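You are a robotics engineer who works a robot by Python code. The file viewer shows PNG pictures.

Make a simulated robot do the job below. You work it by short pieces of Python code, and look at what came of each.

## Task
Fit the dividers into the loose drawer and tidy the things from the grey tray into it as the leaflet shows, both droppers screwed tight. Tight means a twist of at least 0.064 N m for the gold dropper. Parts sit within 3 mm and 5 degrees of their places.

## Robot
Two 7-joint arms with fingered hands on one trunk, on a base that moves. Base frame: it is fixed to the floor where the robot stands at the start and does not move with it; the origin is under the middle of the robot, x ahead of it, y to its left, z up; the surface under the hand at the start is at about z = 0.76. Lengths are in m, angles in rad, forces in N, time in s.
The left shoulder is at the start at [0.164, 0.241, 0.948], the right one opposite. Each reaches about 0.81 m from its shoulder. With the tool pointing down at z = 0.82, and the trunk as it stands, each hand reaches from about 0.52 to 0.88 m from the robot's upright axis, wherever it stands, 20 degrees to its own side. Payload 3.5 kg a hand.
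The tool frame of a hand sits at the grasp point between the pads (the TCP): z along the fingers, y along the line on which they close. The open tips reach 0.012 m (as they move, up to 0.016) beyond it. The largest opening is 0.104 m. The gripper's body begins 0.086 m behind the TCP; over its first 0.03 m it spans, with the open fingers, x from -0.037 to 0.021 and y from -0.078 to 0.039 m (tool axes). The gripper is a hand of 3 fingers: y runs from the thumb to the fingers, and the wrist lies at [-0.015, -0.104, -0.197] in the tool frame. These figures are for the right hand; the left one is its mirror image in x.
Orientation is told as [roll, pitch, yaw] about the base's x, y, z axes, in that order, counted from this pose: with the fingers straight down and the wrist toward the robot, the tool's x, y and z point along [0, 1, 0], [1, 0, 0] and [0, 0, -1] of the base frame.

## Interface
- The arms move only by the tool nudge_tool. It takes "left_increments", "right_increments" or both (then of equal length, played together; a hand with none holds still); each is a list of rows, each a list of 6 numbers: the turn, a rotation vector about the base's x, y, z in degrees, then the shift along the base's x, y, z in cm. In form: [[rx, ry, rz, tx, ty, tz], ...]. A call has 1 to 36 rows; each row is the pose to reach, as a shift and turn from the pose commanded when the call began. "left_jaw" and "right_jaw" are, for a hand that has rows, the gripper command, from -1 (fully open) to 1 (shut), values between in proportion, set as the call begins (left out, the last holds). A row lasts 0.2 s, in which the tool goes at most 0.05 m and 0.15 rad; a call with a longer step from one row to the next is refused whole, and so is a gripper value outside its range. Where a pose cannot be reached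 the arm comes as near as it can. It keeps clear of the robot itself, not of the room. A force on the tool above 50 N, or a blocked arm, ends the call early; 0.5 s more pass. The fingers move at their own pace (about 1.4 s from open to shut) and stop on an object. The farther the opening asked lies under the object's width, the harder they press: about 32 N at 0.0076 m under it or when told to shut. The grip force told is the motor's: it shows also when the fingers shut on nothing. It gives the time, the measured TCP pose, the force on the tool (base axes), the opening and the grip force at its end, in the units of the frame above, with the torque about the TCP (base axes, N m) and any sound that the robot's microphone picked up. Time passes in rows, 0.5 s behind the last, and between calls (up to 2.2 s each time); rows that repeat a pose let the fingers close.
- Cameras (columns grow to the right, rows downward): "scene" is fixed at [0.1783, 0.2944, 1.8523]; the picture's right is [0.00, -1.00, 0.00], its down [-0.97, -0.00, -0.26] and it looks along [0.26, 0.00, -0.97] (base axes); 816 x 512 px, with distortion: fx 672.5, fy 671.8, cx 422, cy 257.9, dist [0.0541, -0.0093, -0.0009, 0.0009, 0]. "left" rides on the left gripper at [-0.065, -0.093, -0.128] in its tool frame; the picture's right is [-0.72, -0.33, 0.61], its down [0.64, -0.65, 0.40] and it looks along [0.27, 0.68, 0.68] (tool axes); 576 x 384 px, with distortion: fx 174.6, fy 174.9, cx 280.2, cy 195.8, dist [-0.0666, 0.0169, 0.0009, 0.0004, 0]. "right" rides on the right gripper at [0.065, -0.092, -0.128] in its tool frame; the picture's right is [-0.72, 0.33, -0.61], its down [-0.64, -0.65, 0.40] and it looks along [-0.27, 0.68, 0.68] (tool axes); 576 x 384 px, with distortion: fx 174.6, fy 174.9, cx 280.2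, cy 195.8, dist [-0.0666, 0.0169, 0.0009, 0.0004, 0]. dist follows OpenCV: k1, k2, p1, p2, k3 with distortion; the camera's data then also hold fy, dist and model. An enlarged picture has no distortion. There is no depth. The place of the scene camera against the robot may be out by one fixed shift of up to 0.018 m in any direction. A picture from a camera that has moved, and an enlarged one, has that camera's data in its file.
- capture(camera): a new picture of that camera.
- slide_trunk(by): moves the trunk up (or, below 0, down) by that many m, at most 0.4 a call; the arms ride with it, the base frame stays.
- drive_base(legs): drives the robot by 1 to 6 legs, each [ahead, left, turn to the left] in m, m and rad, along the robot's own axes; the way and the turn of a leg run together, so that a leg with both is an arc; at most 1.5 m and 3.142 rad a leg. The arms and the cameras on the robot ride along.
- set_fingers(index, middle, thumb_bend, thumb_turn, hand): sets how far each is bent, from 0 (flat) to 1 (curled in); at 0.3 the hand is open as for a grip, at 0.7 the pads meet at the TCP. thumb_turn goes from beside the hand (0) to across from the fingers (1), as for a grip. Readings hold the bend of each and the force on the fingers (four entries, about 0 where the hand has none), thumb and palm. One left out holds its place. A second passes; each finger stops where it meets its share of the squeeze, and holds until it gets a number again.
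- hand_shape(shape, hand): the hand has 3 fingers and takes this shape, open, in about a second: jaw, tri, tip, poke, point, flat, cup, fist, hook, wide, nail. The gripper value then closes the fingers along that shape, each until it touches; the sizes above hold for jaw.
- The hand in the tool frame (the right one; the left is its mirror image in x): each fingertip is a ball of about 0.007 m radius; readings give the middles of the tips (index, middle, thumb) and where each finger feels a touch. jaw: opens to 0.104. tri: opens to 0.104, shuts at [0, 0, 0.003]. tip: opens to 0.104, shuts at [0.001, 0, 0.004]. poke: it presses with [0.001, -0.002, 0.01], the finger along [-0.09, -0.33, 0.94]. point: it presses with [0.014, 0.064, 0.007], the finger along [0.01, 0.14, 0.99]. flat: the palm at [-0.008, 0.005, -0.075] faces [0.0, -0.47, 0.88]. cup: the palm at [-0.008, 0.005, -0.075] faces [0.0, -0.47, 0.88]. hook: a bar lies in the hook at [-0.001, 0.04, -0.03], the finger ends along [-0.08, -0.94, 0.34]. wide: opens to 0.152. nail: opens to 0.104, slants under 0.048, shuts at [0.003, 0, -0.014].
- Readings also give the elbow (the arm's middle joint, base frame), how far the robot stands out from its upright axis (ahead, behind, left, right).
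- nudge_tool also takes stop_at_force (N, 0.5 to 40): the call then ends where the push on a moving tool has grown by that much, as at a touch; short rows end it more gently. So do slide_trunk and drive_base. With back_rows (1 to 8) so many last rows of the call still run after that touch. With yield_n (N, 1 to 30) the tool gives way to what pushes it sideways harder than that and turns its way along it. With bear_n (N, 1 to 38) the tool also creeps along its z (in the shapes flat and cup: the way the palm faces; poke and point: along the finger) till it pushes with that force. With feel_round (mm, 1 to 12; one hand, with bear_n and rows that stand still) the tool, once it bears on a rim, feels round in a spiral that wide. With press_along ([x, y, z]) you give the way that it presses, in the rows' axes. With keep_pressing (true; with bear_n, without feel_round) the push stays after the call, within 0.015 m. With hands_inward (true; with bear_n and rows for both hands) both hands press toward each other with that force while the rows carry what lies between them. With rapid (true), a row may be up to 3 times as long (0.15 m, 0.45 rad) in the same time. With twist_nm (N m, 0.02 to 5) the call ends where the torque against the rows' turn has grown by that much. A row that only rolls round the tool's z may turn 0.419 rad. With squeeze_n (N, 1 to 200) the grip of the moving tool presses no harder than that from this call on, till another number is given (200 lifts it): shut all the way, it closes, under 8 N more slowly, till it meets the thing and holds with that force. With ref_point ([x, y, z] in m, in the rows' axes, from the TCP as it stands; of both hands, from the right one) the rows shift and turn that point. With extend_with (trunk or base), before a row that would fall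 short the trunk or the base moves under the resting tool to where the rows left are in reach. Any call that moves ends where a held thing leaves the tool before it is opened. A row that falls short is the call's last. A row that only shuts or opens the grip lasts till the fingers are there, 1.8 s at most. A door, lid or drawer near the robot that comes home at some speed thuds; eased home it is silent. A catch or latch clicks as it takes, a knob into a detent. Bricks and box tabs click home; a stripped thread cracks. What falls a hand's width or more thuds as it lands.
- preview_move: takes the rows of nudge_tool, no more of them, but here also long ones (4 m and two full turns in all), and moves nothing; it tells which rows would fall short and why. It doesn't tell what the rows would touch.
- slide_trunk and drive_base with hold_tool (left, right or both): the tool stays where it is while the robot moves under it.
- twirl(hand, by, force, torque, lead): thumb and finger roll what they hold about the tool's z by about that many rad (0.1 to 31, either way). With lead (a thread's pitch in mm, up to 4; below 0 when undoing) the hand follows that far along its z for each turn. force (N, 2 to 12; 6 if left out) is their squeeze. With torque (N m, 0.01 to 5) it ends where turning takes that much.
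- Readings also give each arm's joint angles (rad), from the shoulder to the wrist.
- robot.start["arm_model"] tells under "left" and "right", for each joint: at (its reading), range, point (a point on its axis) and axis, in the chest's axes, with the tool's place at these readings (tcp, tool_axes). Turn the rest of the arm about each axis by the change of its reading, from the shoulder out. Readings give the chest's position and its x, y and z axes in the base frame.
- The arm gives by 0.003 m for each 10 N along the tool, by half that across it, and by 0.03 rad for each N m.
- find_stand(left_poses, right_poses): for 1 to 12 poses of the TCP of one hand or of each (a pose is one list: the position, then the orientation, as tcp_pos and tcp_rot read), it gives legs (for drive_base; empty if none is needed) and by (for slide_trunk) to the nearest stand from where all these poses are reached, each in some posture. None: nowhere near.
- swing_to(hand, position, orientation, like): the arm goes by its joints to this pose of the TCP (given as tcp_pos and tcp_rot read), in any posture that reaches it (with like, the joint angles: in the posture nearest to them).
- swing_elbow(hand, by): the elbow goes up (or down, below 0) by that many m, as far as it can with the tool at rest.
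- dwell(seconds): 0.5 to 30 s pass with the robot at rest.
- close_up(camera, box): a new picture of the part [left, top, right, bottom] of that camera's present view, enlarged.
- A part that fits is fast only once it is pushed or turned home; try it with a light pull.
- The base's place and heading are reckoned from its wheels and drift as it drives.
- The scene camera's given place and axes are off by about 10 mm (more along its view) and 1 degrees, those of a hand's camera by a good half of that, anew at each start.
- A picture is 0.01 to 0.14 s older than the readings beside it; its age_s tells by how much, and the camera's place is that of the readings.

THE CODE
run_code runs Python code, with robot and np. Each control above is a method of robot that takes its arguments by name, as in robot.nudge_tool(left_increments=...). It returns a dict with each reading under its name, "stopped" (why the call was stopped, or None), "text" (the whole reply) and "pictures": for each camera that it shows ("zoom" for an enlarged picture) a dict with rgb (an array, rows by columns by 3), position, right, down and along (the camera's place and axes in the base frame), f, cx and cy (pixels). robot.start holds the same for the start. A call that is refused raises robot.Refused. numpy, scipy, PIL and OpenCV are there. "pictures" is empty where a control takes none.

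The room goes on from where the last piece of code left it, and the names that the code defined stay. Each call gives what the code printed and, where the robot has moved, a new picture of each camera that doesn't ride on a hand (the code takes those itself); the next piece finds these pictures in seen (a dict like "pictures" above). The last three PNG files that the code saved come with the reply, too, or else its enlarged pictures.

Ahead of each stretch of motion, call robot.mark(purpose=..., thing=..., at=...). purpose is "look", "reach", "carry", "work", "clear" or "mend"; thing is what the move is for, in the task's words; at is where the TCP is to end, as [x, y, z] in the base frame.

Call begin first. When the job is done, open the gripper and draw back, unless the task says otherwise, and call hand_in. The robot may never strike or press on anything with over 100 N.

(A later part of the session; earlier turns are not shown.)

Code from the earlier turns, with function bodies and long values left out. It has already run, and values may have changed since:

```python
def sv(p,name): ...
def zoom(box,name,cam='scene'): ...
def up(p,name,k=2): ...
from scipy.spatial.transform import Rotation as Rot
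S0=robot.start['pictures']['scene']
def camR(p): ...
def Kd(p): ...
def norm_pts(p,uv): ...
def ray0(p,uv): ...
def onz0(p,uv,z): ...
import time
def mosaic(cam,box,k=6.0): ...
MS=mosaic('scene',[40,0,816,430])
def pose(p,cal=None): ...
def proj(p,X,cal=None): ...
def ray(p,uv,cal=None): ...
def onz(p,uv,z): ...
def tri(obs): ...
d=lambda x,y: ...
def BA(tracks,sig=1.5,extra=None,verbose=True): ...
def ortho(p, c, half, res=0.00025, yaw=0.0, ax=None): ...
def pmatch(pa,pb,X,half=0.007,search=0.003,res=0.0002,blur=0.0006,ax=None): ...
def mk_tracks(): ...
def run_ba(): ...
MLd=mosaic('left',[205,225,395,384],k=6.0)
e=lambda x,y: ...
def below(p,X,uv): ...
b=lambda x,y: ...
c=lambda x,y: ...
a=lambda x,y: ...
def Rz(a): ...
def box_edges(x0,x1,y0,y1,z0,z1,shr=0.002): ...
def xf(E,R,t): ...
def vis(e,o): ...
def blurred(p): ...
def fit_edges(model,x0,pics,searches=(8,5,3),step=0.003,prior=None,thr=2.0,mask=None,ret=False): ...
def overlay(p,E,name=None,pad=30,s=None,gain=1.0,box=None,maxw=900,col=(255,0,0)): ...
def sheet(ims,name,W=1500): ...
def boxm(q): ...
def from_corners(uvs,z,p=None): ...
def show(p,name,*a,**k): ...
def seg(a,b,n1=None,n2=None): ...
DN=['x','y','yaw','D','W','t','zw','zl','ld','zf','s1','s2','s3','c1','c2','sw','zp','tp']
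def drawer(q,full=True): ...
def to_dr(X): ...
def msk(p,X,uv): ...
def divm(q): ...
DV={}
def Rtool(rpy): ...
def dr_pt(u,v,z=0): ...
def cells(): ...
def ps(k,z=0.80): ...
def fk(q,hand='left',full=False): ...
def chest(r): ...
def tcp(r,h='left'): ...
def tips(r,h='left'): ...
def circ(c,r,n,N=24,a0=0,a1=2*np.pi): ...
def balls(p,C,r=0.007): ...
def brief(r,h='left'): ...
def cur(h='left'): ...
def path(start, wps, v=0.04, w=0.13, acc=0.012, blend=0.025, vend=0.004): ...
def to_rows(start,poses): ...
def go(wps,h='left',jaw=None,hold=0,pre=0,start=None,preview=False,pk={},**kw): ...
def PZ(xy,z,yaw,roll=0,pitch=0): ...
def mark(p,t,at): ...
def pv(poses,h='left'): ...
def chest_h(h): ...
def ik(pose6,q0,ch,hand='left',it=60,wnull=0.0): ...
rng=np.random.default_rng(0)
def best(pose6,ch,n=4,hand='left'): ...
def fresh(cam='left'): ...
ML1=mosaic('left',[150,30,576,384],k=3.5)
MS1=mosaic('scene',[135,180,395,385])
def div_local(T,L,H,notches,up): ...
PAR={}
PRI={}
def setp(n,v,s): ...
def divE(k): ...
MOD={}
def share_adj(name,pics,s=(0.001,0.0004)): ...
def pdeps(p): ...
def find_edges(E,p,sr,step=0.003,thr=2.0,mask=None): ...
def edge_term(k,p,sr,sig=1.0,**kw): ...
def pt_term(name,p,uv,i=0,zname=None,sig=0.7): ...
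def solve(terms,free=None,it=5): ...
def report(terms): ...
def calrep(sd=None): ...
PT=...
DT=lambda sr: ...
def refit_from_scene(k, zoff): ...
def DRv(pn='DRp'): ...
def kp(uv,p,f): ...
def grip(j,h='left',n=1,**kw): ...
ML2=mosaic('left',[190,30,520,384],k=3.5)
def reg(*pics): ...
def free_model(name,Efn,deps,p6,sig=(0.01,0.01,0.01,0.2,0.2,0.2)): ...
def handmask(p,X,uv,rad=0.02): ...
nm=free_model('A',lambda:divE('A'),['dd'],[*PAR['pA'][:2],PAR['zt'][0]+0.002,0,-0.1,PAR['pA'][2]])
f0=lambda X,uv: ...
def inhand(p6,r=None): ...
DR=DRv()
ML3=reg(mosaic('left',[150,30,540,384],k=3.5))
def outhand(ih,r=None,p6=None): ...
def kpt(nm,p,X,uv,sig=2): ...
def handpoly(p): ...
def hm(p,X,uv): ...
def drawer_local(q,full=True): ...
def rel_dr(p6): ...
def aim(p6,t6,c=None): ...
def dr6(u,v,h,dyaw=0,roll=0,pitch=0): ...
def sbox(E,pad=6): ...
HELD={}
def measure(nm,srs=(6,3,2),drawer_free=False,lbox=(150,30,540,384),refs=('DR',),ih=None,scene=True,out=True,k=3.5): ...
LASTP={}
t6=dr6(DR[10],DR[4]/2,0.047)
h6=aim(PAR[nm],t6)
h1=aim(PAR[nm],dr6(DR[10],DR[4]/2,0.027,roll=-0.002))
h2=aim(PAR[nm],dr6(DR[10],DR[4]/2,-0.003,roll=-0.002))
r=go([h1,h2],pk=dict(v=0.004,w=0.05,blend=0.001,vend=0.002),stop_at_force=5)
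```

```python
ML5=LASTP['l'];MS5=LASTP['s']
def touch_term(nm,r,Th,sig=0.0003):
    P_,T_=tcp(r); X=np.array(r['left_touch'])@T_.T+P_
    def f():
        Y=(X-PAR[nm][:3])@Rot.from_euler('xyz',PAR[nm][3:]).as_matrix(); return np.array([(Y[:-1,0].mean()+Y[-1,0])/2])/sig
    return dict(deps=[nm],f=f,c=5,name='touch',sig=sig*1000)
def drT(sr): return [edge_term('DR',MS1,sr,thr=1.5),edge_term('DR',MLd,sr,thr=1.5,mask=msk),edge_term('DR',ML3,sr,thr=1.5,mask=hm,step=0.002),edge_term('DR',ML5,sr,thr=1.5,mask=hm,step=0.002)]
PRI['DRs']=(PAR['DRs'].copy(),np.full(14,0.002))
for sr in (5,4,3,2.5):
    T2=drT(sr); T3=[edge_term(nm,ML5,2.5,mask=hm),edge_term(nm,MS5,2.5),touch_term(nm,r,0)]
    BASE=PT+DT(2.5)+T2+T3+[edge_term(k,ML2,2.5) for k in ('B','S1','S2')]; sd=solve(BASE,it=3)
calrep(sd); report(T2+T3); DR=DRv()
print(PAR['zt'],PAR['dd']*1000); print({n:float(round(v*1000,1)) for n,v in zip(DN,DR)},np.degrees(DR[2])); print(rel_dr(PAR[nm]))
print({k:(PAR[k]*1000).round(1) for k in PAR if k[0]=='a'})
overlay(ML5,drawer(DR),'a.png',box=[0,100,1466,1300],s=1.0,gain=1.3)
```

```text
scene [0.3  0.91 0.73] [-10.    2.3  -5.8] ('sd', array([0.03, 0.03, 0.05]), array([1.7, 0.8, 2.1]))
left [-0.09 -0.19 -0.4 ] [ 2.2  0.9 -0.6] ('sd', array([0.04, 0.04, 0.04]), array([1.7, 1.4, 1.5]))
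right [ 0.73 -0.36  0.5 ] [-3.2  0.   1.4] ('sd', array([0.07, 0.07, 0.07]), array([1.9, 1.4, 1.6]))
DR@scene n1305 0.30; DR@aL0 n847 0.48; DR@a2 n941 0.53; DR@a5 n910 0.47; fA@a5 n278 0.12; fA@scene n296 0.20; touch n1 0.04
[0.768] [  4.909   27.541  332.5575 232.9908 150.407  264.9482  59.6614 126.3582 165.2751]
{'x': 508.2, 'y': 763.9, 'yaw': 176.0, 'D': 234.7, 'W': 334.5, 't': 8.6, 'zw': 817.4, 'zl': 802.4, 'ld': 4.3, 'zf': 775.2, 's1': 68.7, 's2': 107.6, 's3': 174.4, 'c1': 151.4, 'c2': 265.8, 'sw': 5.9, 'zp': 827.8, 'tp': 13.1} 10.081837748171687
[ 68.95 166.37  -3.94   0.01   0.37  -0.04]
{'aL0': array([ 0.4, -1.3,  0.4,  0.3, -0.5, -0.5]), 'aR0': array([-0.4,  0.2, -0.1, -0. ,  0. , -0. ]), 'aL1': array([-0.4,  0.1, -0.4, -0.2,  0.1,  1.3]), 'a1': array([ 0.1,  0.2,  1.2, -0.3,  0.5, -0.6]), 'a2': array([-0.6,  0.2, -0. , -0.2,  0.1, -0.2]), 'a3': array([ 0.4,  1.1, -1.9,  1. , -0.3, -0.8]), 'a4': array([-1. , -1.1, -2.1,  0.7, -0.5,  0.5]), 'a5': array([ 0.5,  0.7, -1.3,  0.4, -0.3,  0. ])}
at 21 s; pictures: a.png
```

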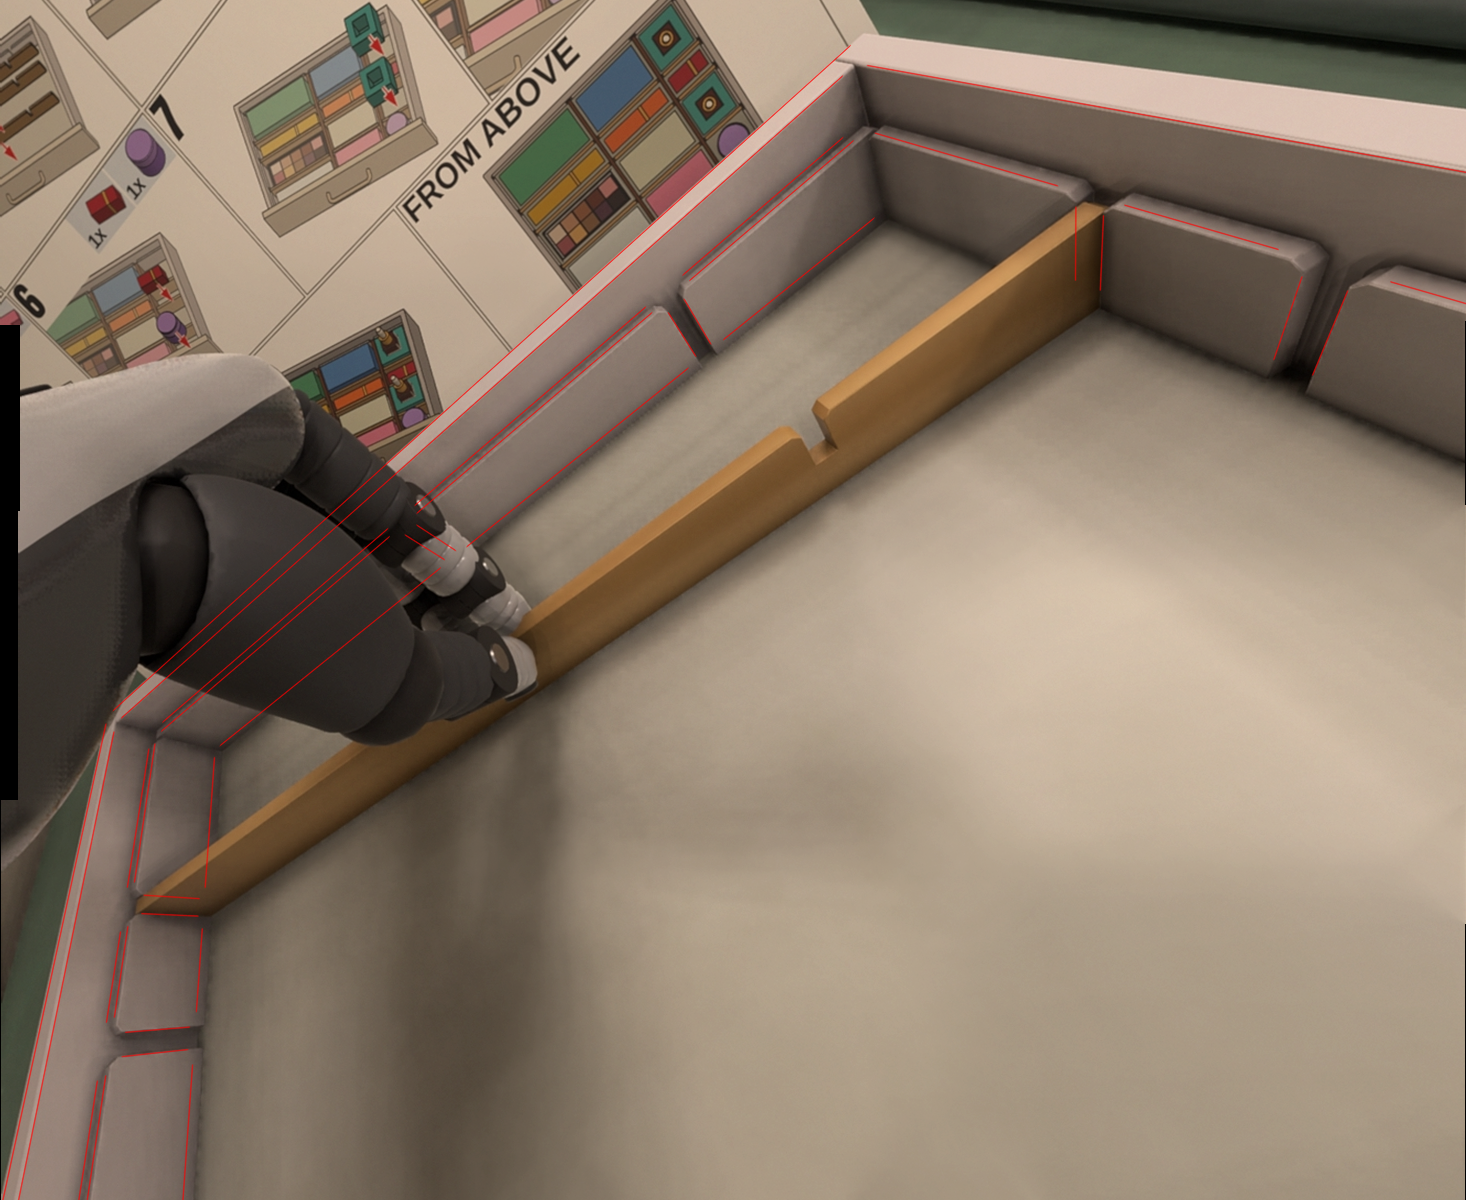

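```python
dz=0.0039; PAR['DRp'][3]-=dz; PAR['DRs'][[3,4,12]]+=dz
PRI['DRp']=(PAR['DRp'].copy(),np.array([.01,.01,.05,.001])); PRI['DRs']=(PAR['DRs'].copy(),np.full(14,0.001)); DR=DRv()
_dl3=drawer_local
def drawer_local(q,full=True): return [e for e in _dl3(q,full) if not(abs(e[0][2]-q[9])<1e-9 and abs(e[1][2]-q[9])<1e-9)]
sd=solve([edge_term(k,p,2.5) for k in ('B',) for p in (MS,ML1,ML2)],free=['pB'])
qB=PAR['pB']; gB=qB[:2]+Rz(qB[2])[:2,:2]@[0.0015,-0.003]; ZTOP=PAR['zt'][0]+PAR['dd'][1]; ZG=ZTOP-0.003
c0=cur()
mark('clear','long divider',[c0[0],c0[1],0.86])
grip(0.68)
mark('reach','long divider',[*gB,ZG])
r=go([(c0+[0,0,0.015,0,0,0],0.015),np.r_[c0[:2],0.865,0,0,c0[5]],PZ([0.55,0.30],0.875,np.radians(8)),PZ(gB,0.86,qB[2]),PZ(gB,0.815,qB[2])],pk=dict(blend=0.05))
L6=reg(mosaic('left',[190,30,520,384],k=3.5))
T_=[edge_term(k,L6,4,mask=hm) for k in ('B','S1','S2')]; solve(T_,free=[L6['adjn']]); report(T_); print(PAR[L6['adjn']]*1000)
MS6=mosaic('scene',[130,195,385,275])
overlay(MS6,drawer(DR)+xf(divE('A'),Rz(DR[2]),dr6(DR[10],DR[4]/2,0)[:3]),'a.png',s=1.0,gain=1.3)
overlay(L6,MOD['B'][1]()+balls(L6,tips(r)),'b.png',s=1.0,gain=1.3)
```

```text
t 22.3 stop None | pos [0.4708, 0.5845, 0.7975] rot [-1.83 -3.15 12.83] F [-0.8, -0.9, 0.3] M [0.01, -0.04, 0.0] w 0.0165 gf 0.0 ff [0.1, 0.0, 0.1, 0.0, 0.0, 0.0]
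    left_mean force: [0.44, 0.01, 0.88] / right_mean force: [-0.05, 0.03, 0.06] / left joints allow a turn about the tool's z of: [0.0, 0.0]
    tips [[-0.0053, 0.0157, 0.0037], [0.0101, 0.0144, 0.0029], [0.0003, -0.0172, 0.0033]]
18 rows t 26.5 stop None | pos [0.6938, 0.1725, 0.8167] rot [-0.06  0.17  6.76] F [0.2, 0.4, -0.5] M [0.01, 0.0, 0.02] w 0.0165 gf 0.1 ff [0.1, 0.0, 0.0, 0.0, 0.1, 0.0]
    left joints allow a turn about the tool's z of: [0.873, -0.698]
    off target mm [ 1.3 -1.2  1.7] deg [-0.06  0.17  0.05] q [1.222, 0.305, -1.044, 1.026, 0.531, -1.112, 0.799]
B@a6 n217 0.19; S1@a6 n201 0.17; S2@a6 n174 0.39
[ 1.434   1.4741 -0.2205 -0.3836 -0.1065 -0.9846]
at 26 s; pictures: scene, a.png, b.png
```

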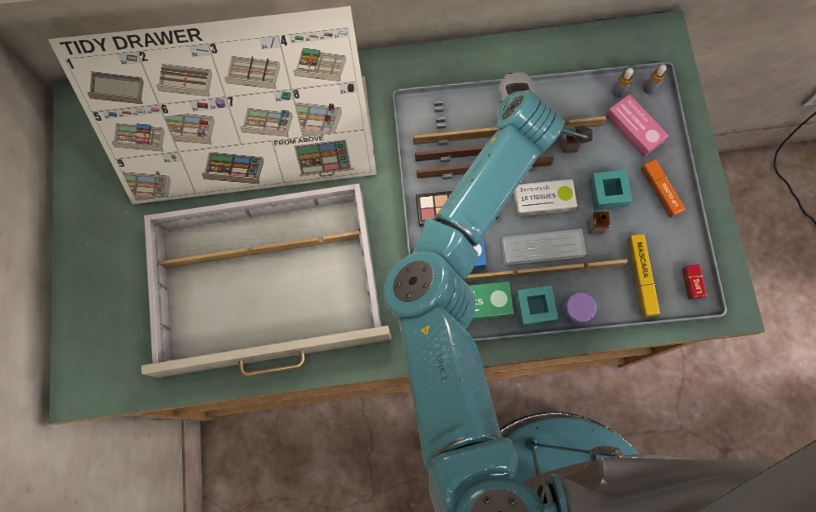

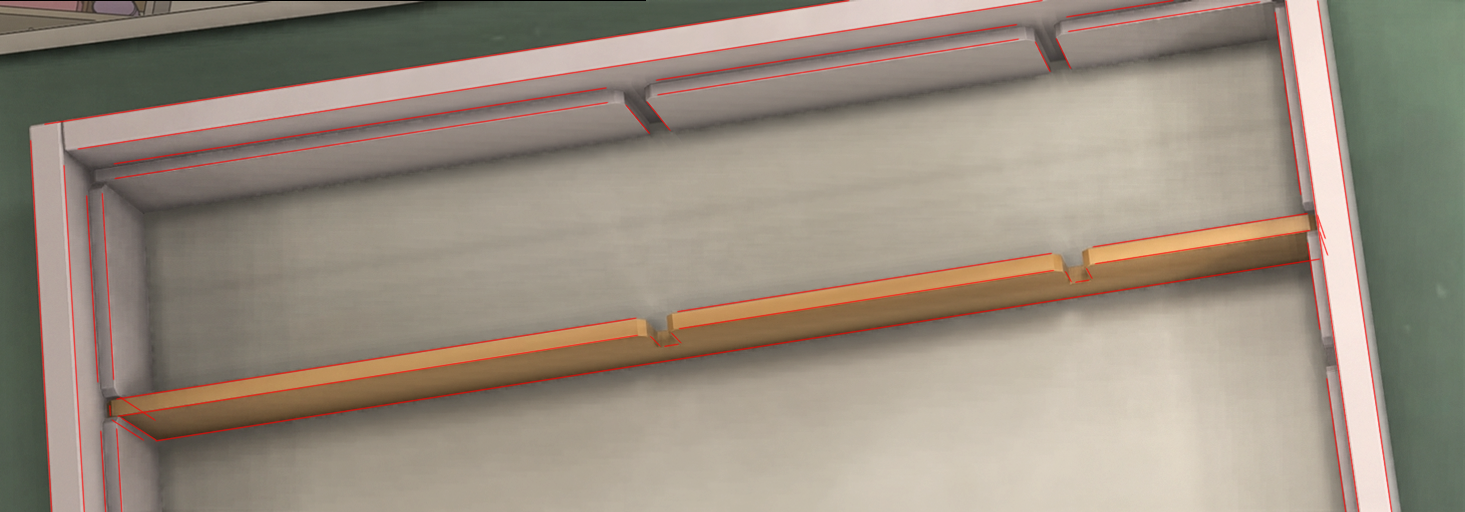

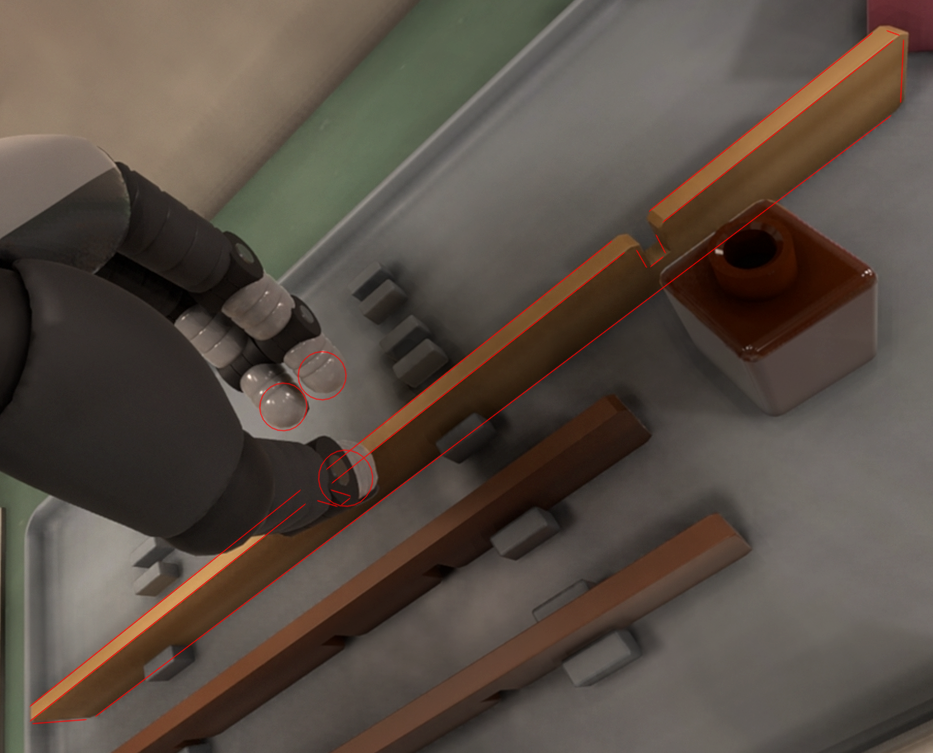

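```python
def shift(c,dx=0,dy=0,dz=0): return np.array(c)+[dx,dy,dz,0,0,0]
r=go([PZ(gB,ZG,qB[2])],pk=dict(v=0.012))
r=grip(1.0,n=2,squeeze_n=15)
IHA=HELD[nm]
nmB=free_model('B',lambda:divE('B'),['dd'],outhand(IHA))
c0=cur(); h6=aim(PAR[nmB],dr6(DR[11],DR[4]/2,0.056))
mark('carry','long divider',aim(PAR[nmB],dr6(DR[11],DR[4]/2,0)))
r=go([(shift(c0,dz=0.02),0.012),np.r_[c0[:2],0.885,c0[3:]],PZ([0.53,0.25],0.885,np.radians(9)),np.r_[h6[0],h6[1]-0.02,0.875,h6[3:]],h6],pk=dict(blend=0.035))
measure(nmB,ih=IHA,srs=(12,7,3,2))
```

```text
3 rows t 27.5 stop None | pos [0.6903, 0.1743, 0.7923] rot [-0.06  0.17  6.76] F [0.0, -0.1, 0.7] M [0.02, -0.02, -0.01] w 0.0165 gf 0.1 ff [0.0, 0.1, 0.0, 0.0, 0.0, 0.1]
    left joints allow a turn about the tool's z of: [0.873, -0.698]
    off target mm [-2.2  0.6 -0.2] deg [-0.06  0.17  0.05] q [1.187, 0.3, -1.047, 0.995, 0.508, -1.061, 0.806]
t 28.8 stop None | pos [0.6922, 0.1752, 0.7919] rot [0.06 0.17 6.88] F [2.0, 0.5, -0.2] M [0.05, -0.06, 0.02] w 0.0016 gf 14.7 ff [10.7, 4.4, 0.0, 0.1, 13.1, 0.0]
    left_mean force: [0.71, -0.06, 0.24] / left_touch: [[-0.0066, 0.0022, 0.0053], [0.0102, 0.0021, 0.0039], [0.0002, -0.0029, 0.0021]] / right_mean force: [-0.13, -0.11, -0.22] / left joints allow a turn about the tool's z of: [0.873, -0.698]
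    tips [[-0.0077, 0.006, 0.0046], [0.0114, 0.0069, 0.0029], [-0.0002, -0.0098, 0.0025]]
20 rows t 33.3 stop None | pos [0.4305, 0.5762, 0.8516] rot [-2.12 -3.78 12.66] F [-0.2, 0.6, -0.4] M [-0.03, 0.0, -0.01] w 0.0002 gf 14.9 ff [10.9, 4.5, 0.0, 0.0, 15.4, 0.0]
    left_touch: [[-0.0062, -0.0008, 0.0041], [0.011, 0.0014, 0.0031], [0.0, -0.004, 0.0029]] / left joints allow a turn about the tool's z of: [0.0, 0.0]
    off target mm [-1.4 -0.3 -0.5] deg [-0.26 -0.27 -0.19] q [0.557, 1.778, -0.979, 1.733, 1.297, -0.283, 0.562]
fB@a7 n134 1.01; DR@a7 n539 0.37; fB@scene n197 0.96
  u,v,h,roll,pitch,yaw [108.27 170.46  55.52  -0.3    2.29  -0.51] sd [0.06 0.07 0.13 0.84 2.3  0.43] adj [-0.6 -3.1  0.5  0.3 -0.8  0.7]
at 33 s; pictures: scene, a.png
```

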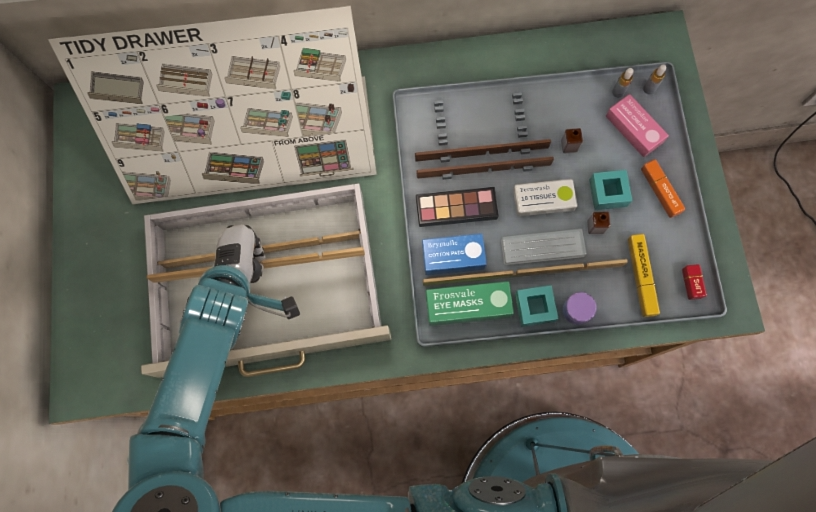

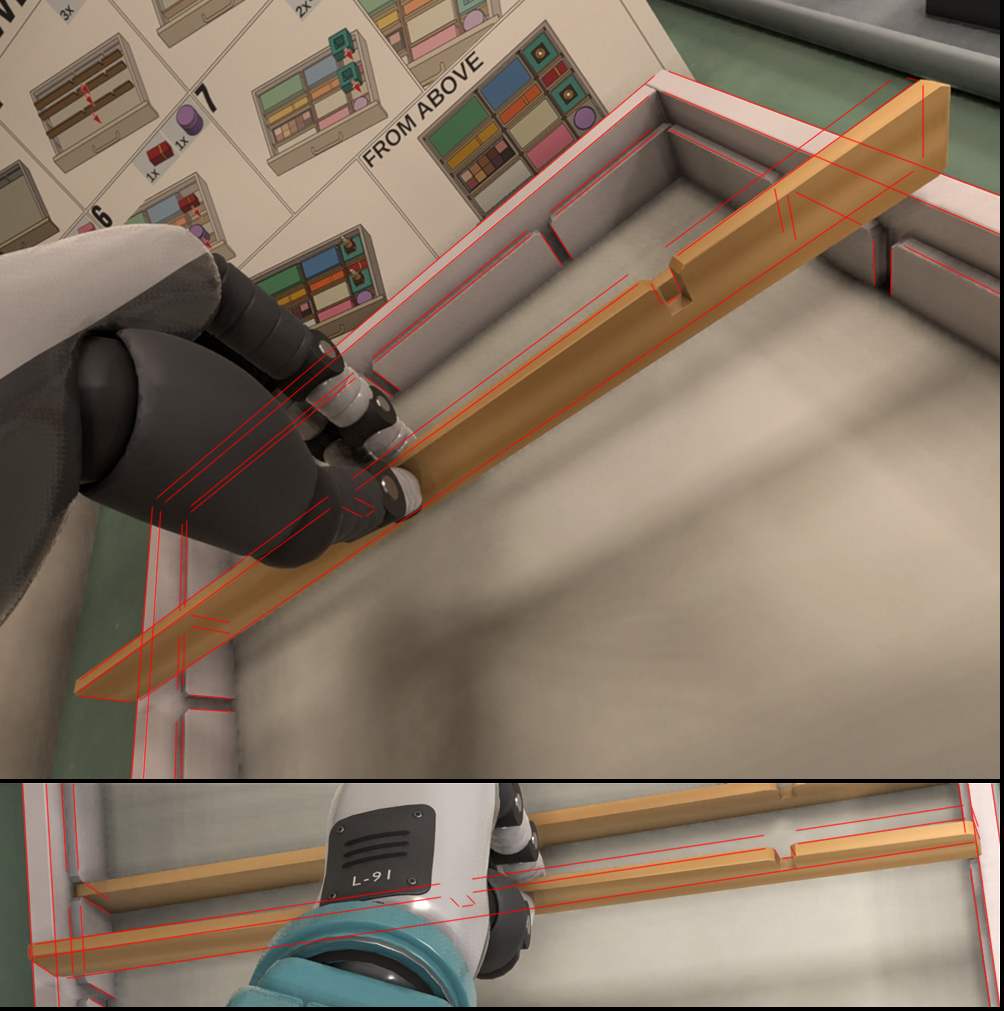

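```python
def inl(T_): return sum(int((np.abs(t['f']())<0.6).sum()) for t in T_ if t)
def robust(nm,pics,n=24,sp=(0.001,0.002,0.001,0.025,0.06,0.03),piv=(0,0,0.021),good=0.25):
    p0=PAR[nm].copy(); R0=Rot.from_euler('xyz',p0[3:]); c=p0[:3]+R0.apply(piv); res=[]
    for i in range(n):
        dlt=rng.normal(0,1,6)*sp*(i>0); R1=R0*Rot.from_rotvec(dlt[3:])
        PAR[nm][:3]=c+R0.apply(dlt[:3])-R1.apply(piv); e=R1.as_euler('xyz'); e[2]+=2*np.pi*np.round((p0[5]-e[2])/(2*np.pi)); PAR[nm][3:]=e
        for sr in (9,6,4,2.5):
            T_=[edge_term(nm,p,sr,mask=hm,step=0.006) for p in pics]
            if any(T_): solve(T_,free=[nm],it=2)
        res.append((inl(T_),PAR[nm].copy()))
        if len(res)>=6:
            b=sorted(res,key=lambda a:-a[0])
            if np.abs(b[0][1]-b[1][1])[:3].max()<0.0004 and b[1][0]>0.95*b[0][0] and max(np.median(np.abs(t['f']())) for t in T_ if t)<good: break
    res.sort(key=lambda a:-a[0]); PAR[nm][:]=res[0][1]; print('  starts',[a[0] for a in res])
def measure(nm,drawer_free=False,lbox=(150,30,540,384),refs=('DR',),ih=None,scene=True,out=True,k=3.5,again=False,**rk):
    if not again:
        if ih is None: ih=HELD.get(nm)
        if ih is not None and ih is not False: PAR[nm][:]=outhand(ih)
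        pl=reg(mosaic('left',list(lbox),k=k)); ps_=mosaic('scene',sbox(MOD[nm][1](),10)) if scene else None
    else: pl,ps_=LASTP['l'],LASTP['s']
    PRI[nm]=(PAR[nm].copy(),PRI[nm][1])
    if refs:
        for sr in (5,3): solve([edge_term(k_,pl,sr,mask=hm,thr=1.5) for k_ in refs],free=[pl['adjn']])
    robust(nm,[pl]+([ps_] if scene else []),**rk)
    fr=[nm,pl['adjn']]+(['DRp'] if drawer_free else [])
    for sr in (3,2):
        T_=[edge_term(nm,pl,sr,mask=hm)]+[edge_term(k_,pl,sr,mask=hm,thr=1.5) for k_ in refs]
        if scene: T_+=[edge_term(nm,ps_,sr)]+([edge_term('DR',ps_,sr,thr=1.5)] if drawer_free else [])
        sd=solve(T_,free=fr)
    report(T_); print('  u,v,h,roll,pitch,yaw',rel_dr(PAR[nm]),'sd',(sd[nm]*1000).round(2),'adj',(PAR[pl['adjn']]*1000).round(1))
    HELD[nm]=inhand(PAR[nm]); LASTP.update(l=pl,s=ps_,T=T_)
    if out:
        E=MOD[nm][1](); Er=sum([MOD[k_][1]() for k_ in refs],[])
        def bx(p,pad):
            uv=proj(p,np.array([e[i] for e in E for i in (0,1)]));H,W=p['rgb'].shape[:2]
            return [max(0,uv[:,0].min()-pad),max(0,uv[:,1].min()-pad),min(W,uv[:,0].max()+pad),min(H,uv[:,1].max()+pad)]
        ims=[overlay(pl,E+Er,box=bx(pl,90),maxw=850,gain=1.3)]
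        if scene: ims.append(overlay(ps_,E+Er,box=bx(ps_,40),maxw=850 if nm[1] in 'ABC' else 600,gain=1.3))
        sheet(ims,'a.png',W=1500)
    return PAR[nm].copy()
t0=time.time(); PAR[nmB][:]=outhand(IHA); measure(nmB,again=True); print(time.time()-t0)
```

```text
starts [246, 236, 233, 124, 88, 88, 86, 86, 65, 47, 42, 42, 42, 41, 40, 40, 38, 36, 34, 33, 31, 30, 30, 23]
fB@a7 n281 0.14; DR@a7 n553 0.41; fB@scene n303 0.17
  u,v,h,roll,pitch,yaw [111.06 170.48  56.5   -0.36   2.25  -1.63] sd [0.04 0.05 0.1  0.63 1.1  0.29] adj [-0.6 -2.3  0.3  0.4 -0.8  0.9]
6.537388563156128
at 33 s; pictures: a.png
```

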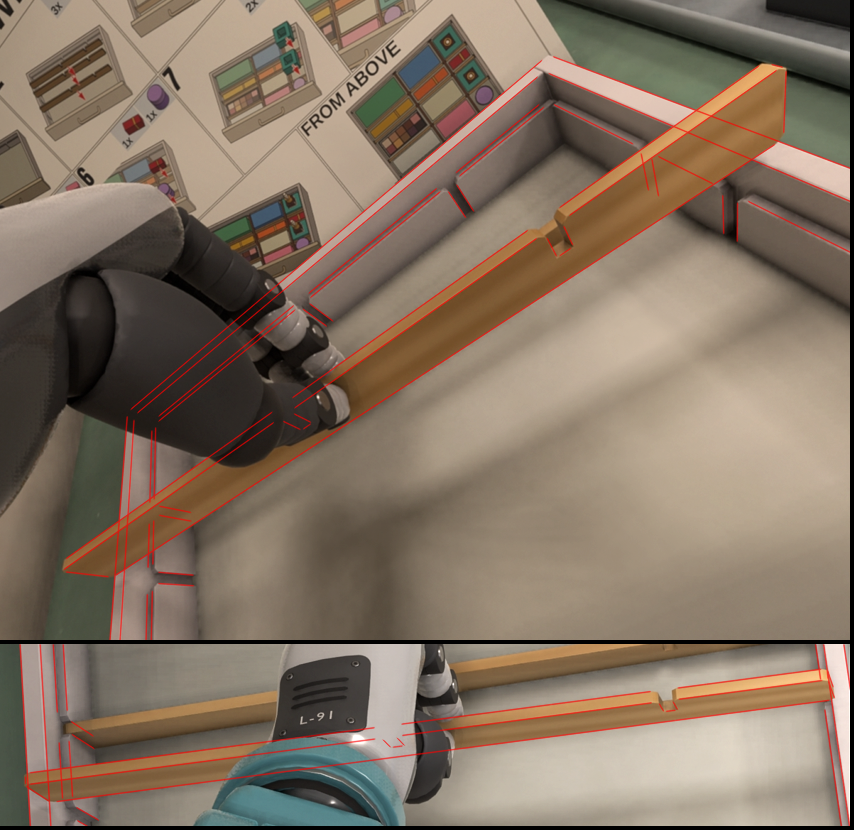

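```python
r=go([aim(PAR[nmB],dr6(DR[11],DR[4]/2,0.0495))],pk=dict(v=0.008,w=0.04))
measure(nmB,sp=(0.0005,0.001,0.0005,0.005,0.01,0.005))
```

```text
2 rows t 34.1 stop None | pos [0.4322, 0.5798, 0.8466] rot [-1.6  -5.96 14.38] F [1.0, -0.6, -0.2] M [-0.03, 0.0, -0.03] w 0.0002 gf 14.8 ff [11.0, 4.3, 0.0, 0.0, 15.3, 0.0]
    left_touch: [[-0.0059, 0.0004, 0.0046], [0.0098, 0.0014, 0.003], [-0.0001, -0.0034, 0.0032]] / left joints allow a turn about the tool's z of: [0.0, -3.142]
    off target mm [-0.3  0.1  2. ] deg [0.32 0.09 0.11] q [0.62, 1.763, -1.063, 1.745, 1.025, -0.264, 0.827]
  starts [253, 251, 124, 121, 72, 44, 42]
fB@a8 n284 0.11; DR@a8 n542 0.42; fB@scene n303 0.16
  u,v,h,roll,pitch,yaw [108.78 167.    49.6    0.54   0.41   1.  ] sd [0.04 0.05 0.08 0.56 1.1  0.26] adj [-0.7  0.  -0.1  0.2 -0.4  0.7]
at 34 s; pictures: scene, a.png
```

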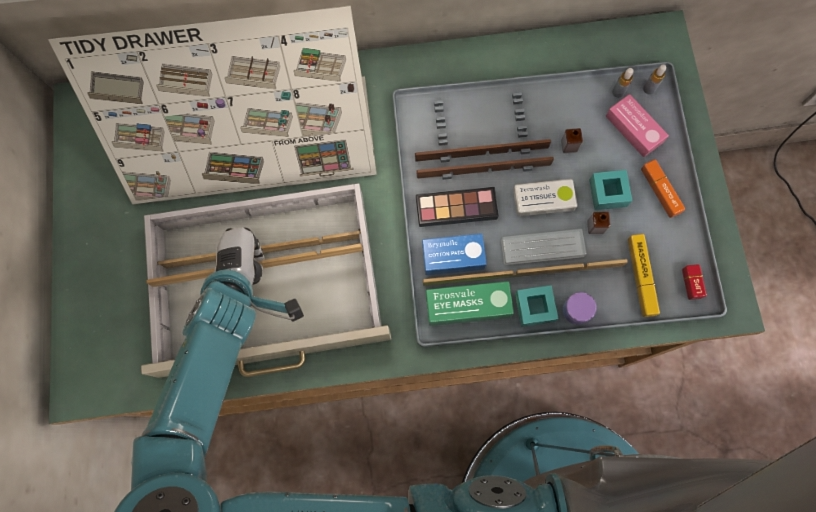

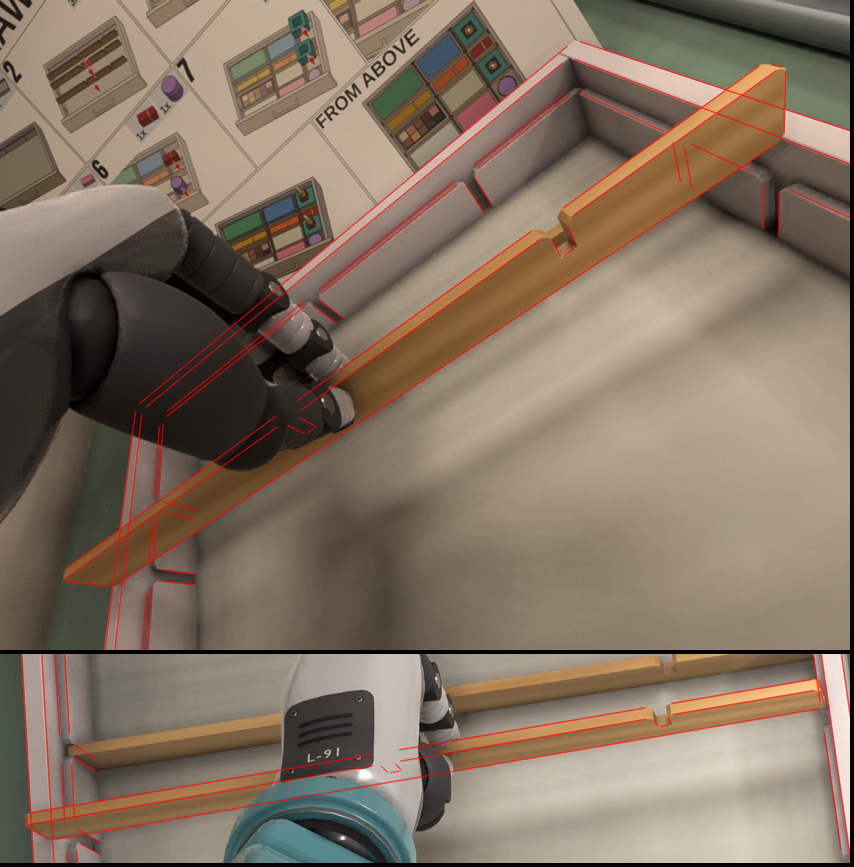

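```python
r=go([aim(PAR[nmB],dr6(DR[11],DR[4]/2,0.048)),aim(PAR[nmB],dr6(DR[11],DR[4]/2,0.0335))],pk=dict(v=0.005,w=0.03,blend=0.002,vend=0.002),stop_at_force=4)
measure(nmB,sp=(0.0005,0.001,0.0005,0.005,0.01,0.01))
```

```text
4 rows t 35.3 stop None | pos [0.4333, 0.5807, 0.8287] rot [-2.12 -6.3  13.58] F [0.4, 0.4, -0.1] M [-0.01, 0.02, -0.06] w 0.0005 gf 15.0 ff [10.4, 4.2, 0.0, 0.1, 14.6, 0.0]
    left_touch: [[-0.0054, 0.0005, 0.0041], [0.0103, 0.0013, 0.0029], [-0.0012, -0.0046, 0.0022]] / left joints allow a turn about the tool's z of: [0.0, 0.0]
    off target mm [ 0.1  0.8 -1.8] deg [0.05 0.03 0.14] q [0.609, 1.726, -1.08, 1.705, 1.007, -0.218, 0.82]
  starts [132, 130, 130, 130, 129, 129, 121, 50, 50, 47, 46, 43, 36, 33, 31, 30, 28, 28, 27, 25, 25, 23, 22, 18]
fB@a9 n81 0.83; DR@a9 n539 0.37; fB@scene n293 0.24
  u,v,h,roll,pitch,yaw [107.35 167.7   34.22  -0.7   -0.13   1.35] sd [0.05 0.08 0.14 1.11 1.4  0.41] adj [ 1.  -0.3 -0.6 -0.1  0.   0.2]
at 35 s; pictures: scene, a.png
```

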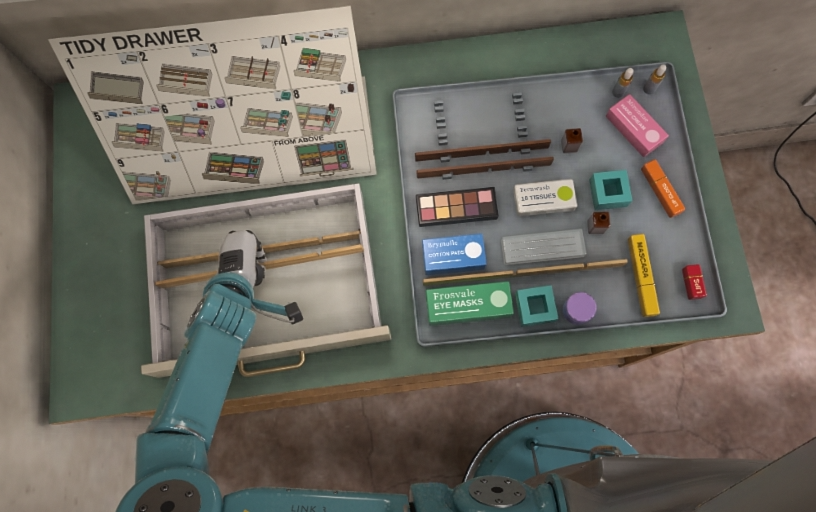

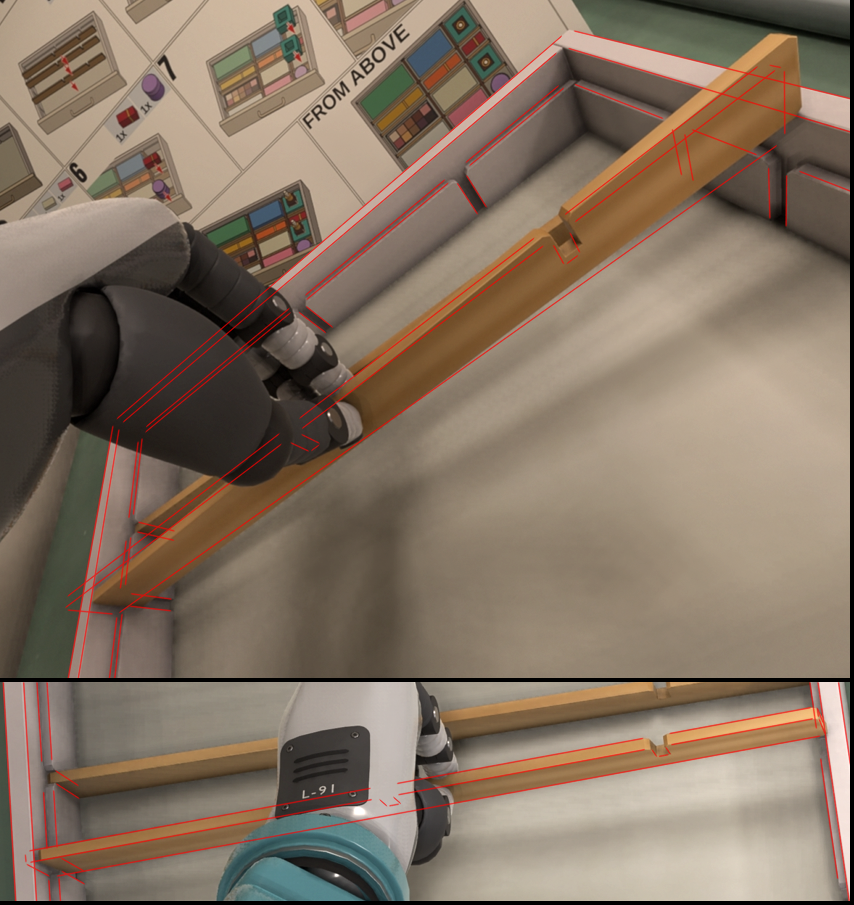

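```python
PAR[nmB][3]=np.radians(-4.5)
measure(nmB,again=True,sp=(0.001,0.0015,0.001,0.02,0.03,0.015),n=40)
def ends(nm,L=None):
    L=L or PAR['dd'][2]; R=Rot.from_euler('xyz',PAR[nm][3:])
    for s,n_ in ((1,'left/+y end'),(-1,'right/-y end')): print('   ',n_,rel_dr(np.r_[PAR[nm][:3]+R.apply([0,s*L/2,0]),PAR[nm][3:]])[:3])
ends(nmB); print(DR[11]*1000,DR[4]*1000)
```

```text
starts [243, 240, 238, 173, 141, 55, 51, 50, 40, 40, 37]
fB@a9 n271 0.11; DR@a9 n543 0.43; fB@scene n276 0.18
  u,v,h,roll,pitch,yaw [106.94 167.57  32.78  -4.66  -0.14   0.18] sd [0.04 0.11 0.1  0.63 1.14 0.31] adj [ 0.9  0.4 -0.9 -0.1  0.2  0.4]
    left/+y end [107.44   1.84  19.27]
    right/-y end [106.45 333.3   46.3 ]
107.60005846832703 334.5062180353747
at 35 s; pictures: a.png
```

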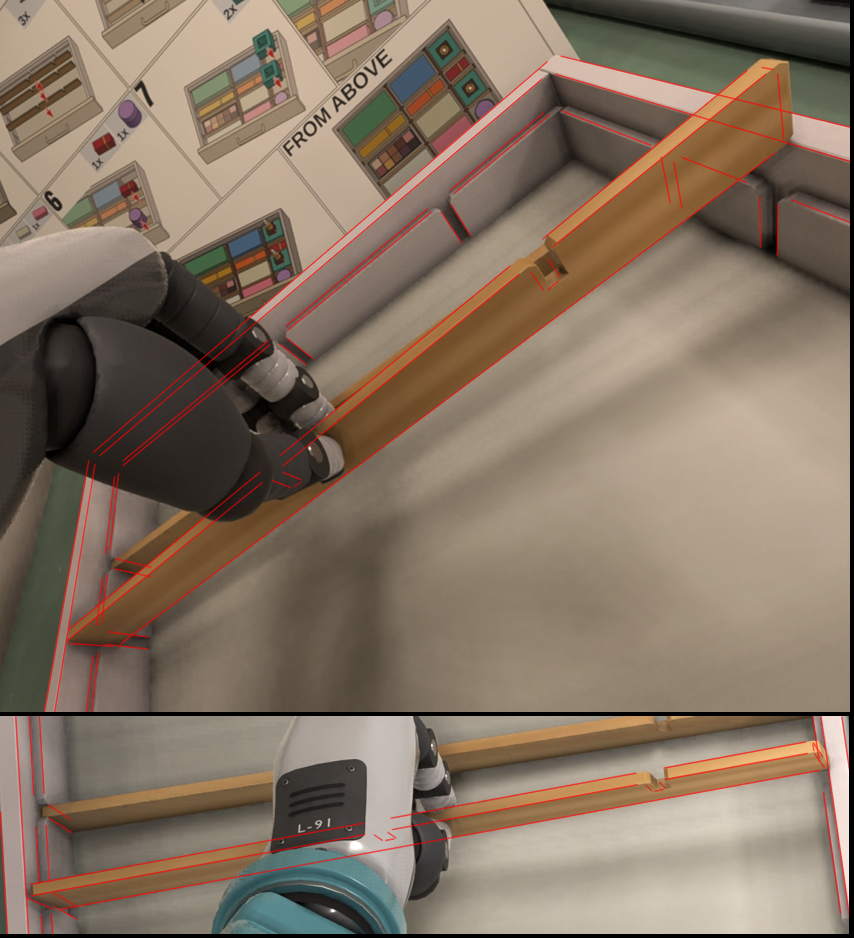

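```python
def refine_len(nm,pics,offs=np.arange(-0.004,0.0041,0.001)):
    p0=PAR[nm].copy(); R=Rot.from_euler('xyz',p0[3:]); res=[]
    for o in offs:
        PAR[nm][:]=p0; PAR[nm][:3]+=R.apply([0,o,0])
        for sr in (3,2):
            T_=[edge_term(nm,p,sr,mask=hm,step=0.002) for p in pics]; solve(T_,free=[nm],it=2)
        res.append((inl(T_),PAR[nm].copy()))
    res.sort(key=lambda a:-a[0]); PAR[nm][:]=res[0][1]; print('  len',[(a[0],round(float((a[1][:3]-p0[:3])@R.apply([0,1,0])*1000),1)) for a in res])
refine_len(nmB,[LASTP['l'],LASTP['s']]); print(rel_dr(PAR[nmB])); ends(nmB)
HELD[nmB]=inhand(PAR[nmB])
E=MOD[nmB][1]()+drawer(DR); pl,ps_=LASTP['l'],LASTP['s']
R_=Rot.from_euler('xyz',PAR[nmB][3:]); ims=[]
for p in (pl,ps_):
    for s in (1,-1):
        u=proj(p,PAR[nmB][:3]+R_.apply([0,s*0.163,0.01]))[0]; hw=110 if p is pl else 70
        ims.append(overlay(p,E,box=[u[0]-hw,u[1]-hw,u[0]+hw,u[1]+hw],s=330/hw,gain=1.3))
sheet(ims,'a.png',W=1400)
```

```text
len [(781, -2.5), (774, -2.6), (770, -4.0), (757, -0.9), (755, 0.1), (746, 0.7), (741, 1.6), (728, 3.0), (723, 3.7)]
[106.96 170.01  33.02  -4.66  -0.16   0.19]
    left/+y end [107.46   4.28  19.52]
    right/-y end [106.45 335.74  46.52]
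at 35 s; pictures: a.png
```

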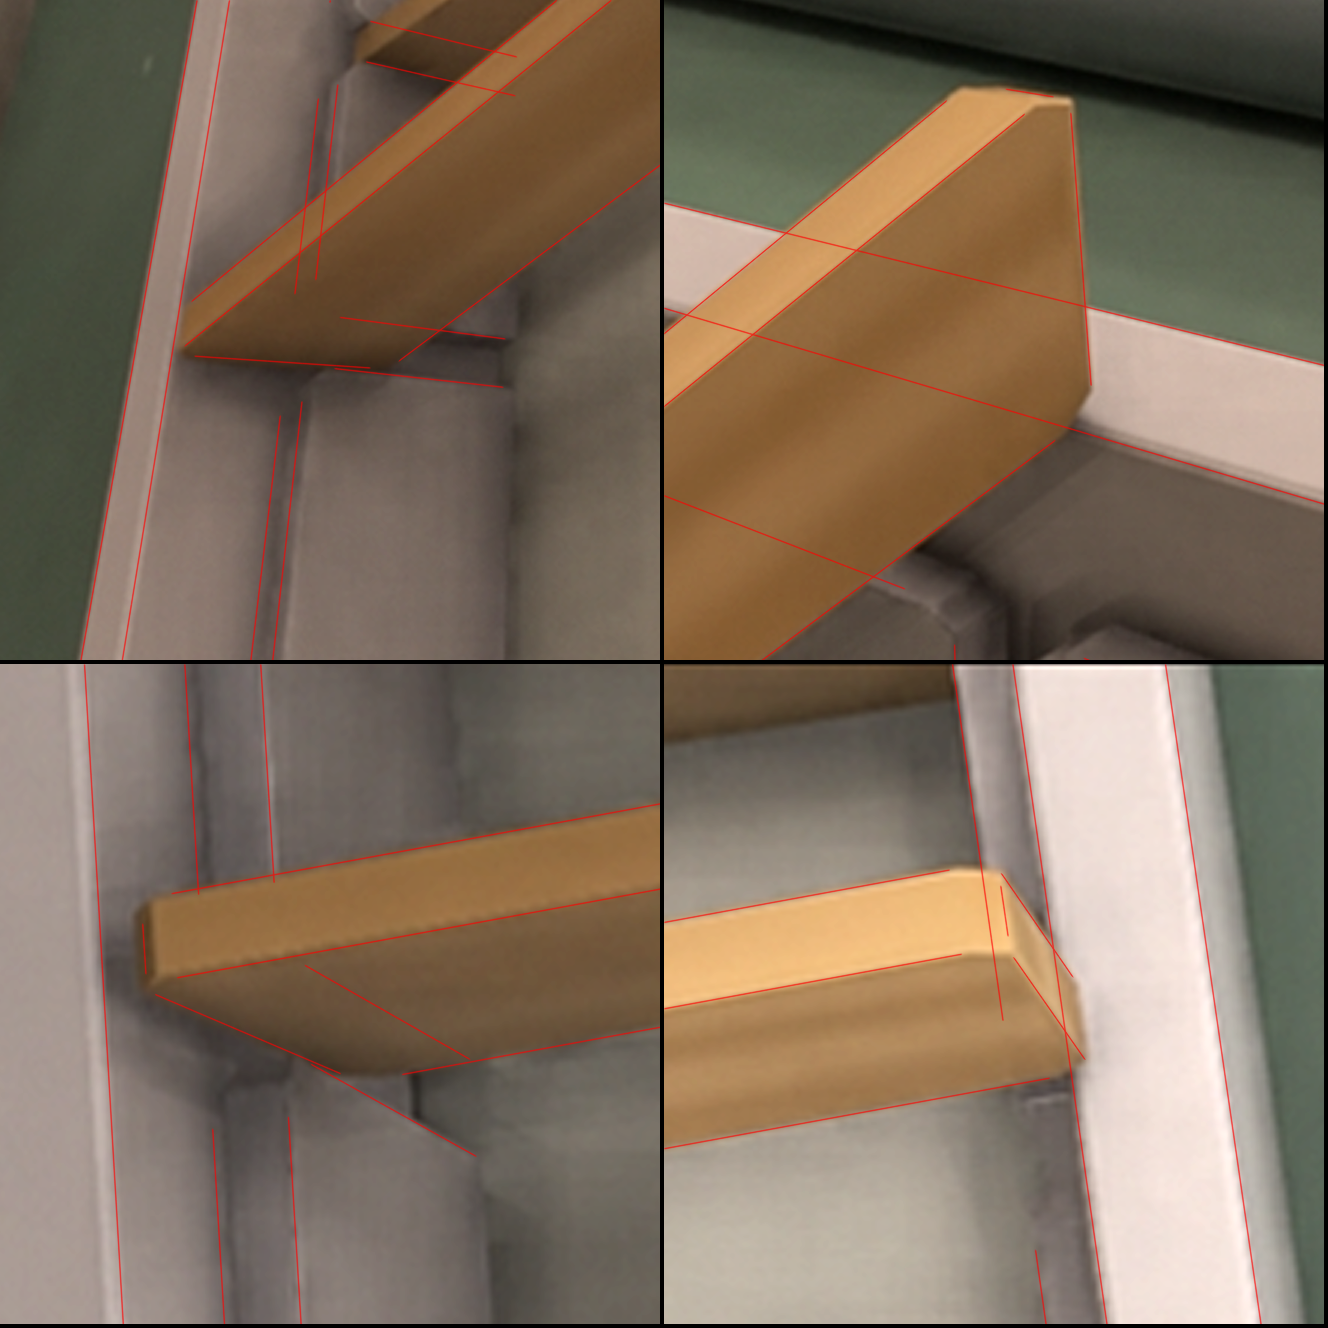

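```python
p6=PAR[nmB].copy()
w1=aim(p6,dr6(DR[11],0.1679,0.0333,roll=np.radians(-4.66)))
w2=aim(p6,dr6(DR[11],0.1677,0.029,roll=np.radians(-3.4)))
w3=aim(p6,dr6(DR[11],0.1669,0.018,roll=0))
mark('mend','long divider',w3)
r=go([(w1,0.0015),w2,w3],pk=dict(v=0.004,w=0.02,blend=0.0005,vend=0.002),stop_at_force=5)
_rb=robust
def robust(nm,pics,**k):
    _rb(nm,pics,**k)
    if nm[1:] in DV: refine_len(nm,pics)
measure(nmB,sp=(0.0005,0.001,0.001,0.02,0.01,0.005)); ends(nmB)
```

```text
6 rows t 37.2 stop stopped in row 6 (left hand): the force on the tool changed by as much as was asked; the commanded pose now lies on the row's line, as far along as the tool got | pos [0.4348, 0.5804, 0.8188] rot [ 1.55 -6.53 12.55] F [0.3, 1.0, 0.2] M [-0.03, -0.03, 0.0] w 0.0 gf 15.3 ff [11.6, 3.6, 0.1, 0.1, 14.9, 0.0]
    left_touch: [[-0.0057, 0.0009, 0.0033], [0.0109, -0.0005, 0.0034], [-0.0027, -0.0045, 0.0033]] / left joints allow a turn about the tool's z of: [0.0, -3.142] / stopped in row 6 (left hand): the force on the tool changed by as much as was asked; the commanded pose now lies on the row's line, as far along as the tool got
    off target mm [ 2.3 -1.3  5. ] deg [-1.02 -0.14 -0.33] q [0.684, 1.698, -1.155, 1.723, 0.761, -0.276, 0.993]
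  starts [36, 35, 34, 32, 31, 31, 31, 31, 30, 29, 28, 28, 28, 27, 27, 26, 25, 24, 24, 23, 22, 22, 21, 18]
  len [(77, 0.1), (74, 3.8), (70, -1.5), (67, -0.9), (65, 1.0), (64, -4.2), (63, 3.1), (61, 1.9), (57, -3.0)]
fB@a10 n48 0.79; DR@a10 n593 0.54; fB@scene n82 0.96
  u,v,h,roll,pitch,yaw [104.62 170.34  22.6   -3.07   0.66  -0.92] sd [0.08 0.08 0.13 1.03 3.54 0.7 ] adj [-1.8  2.1 -1.2  0.6 -0.9 -0.7]
    left/+y end [102.05   4.31  13.71]
    right/-y end [107.2  336.36  31.5 ]
at 37 s; pictures: scene, a.png
```

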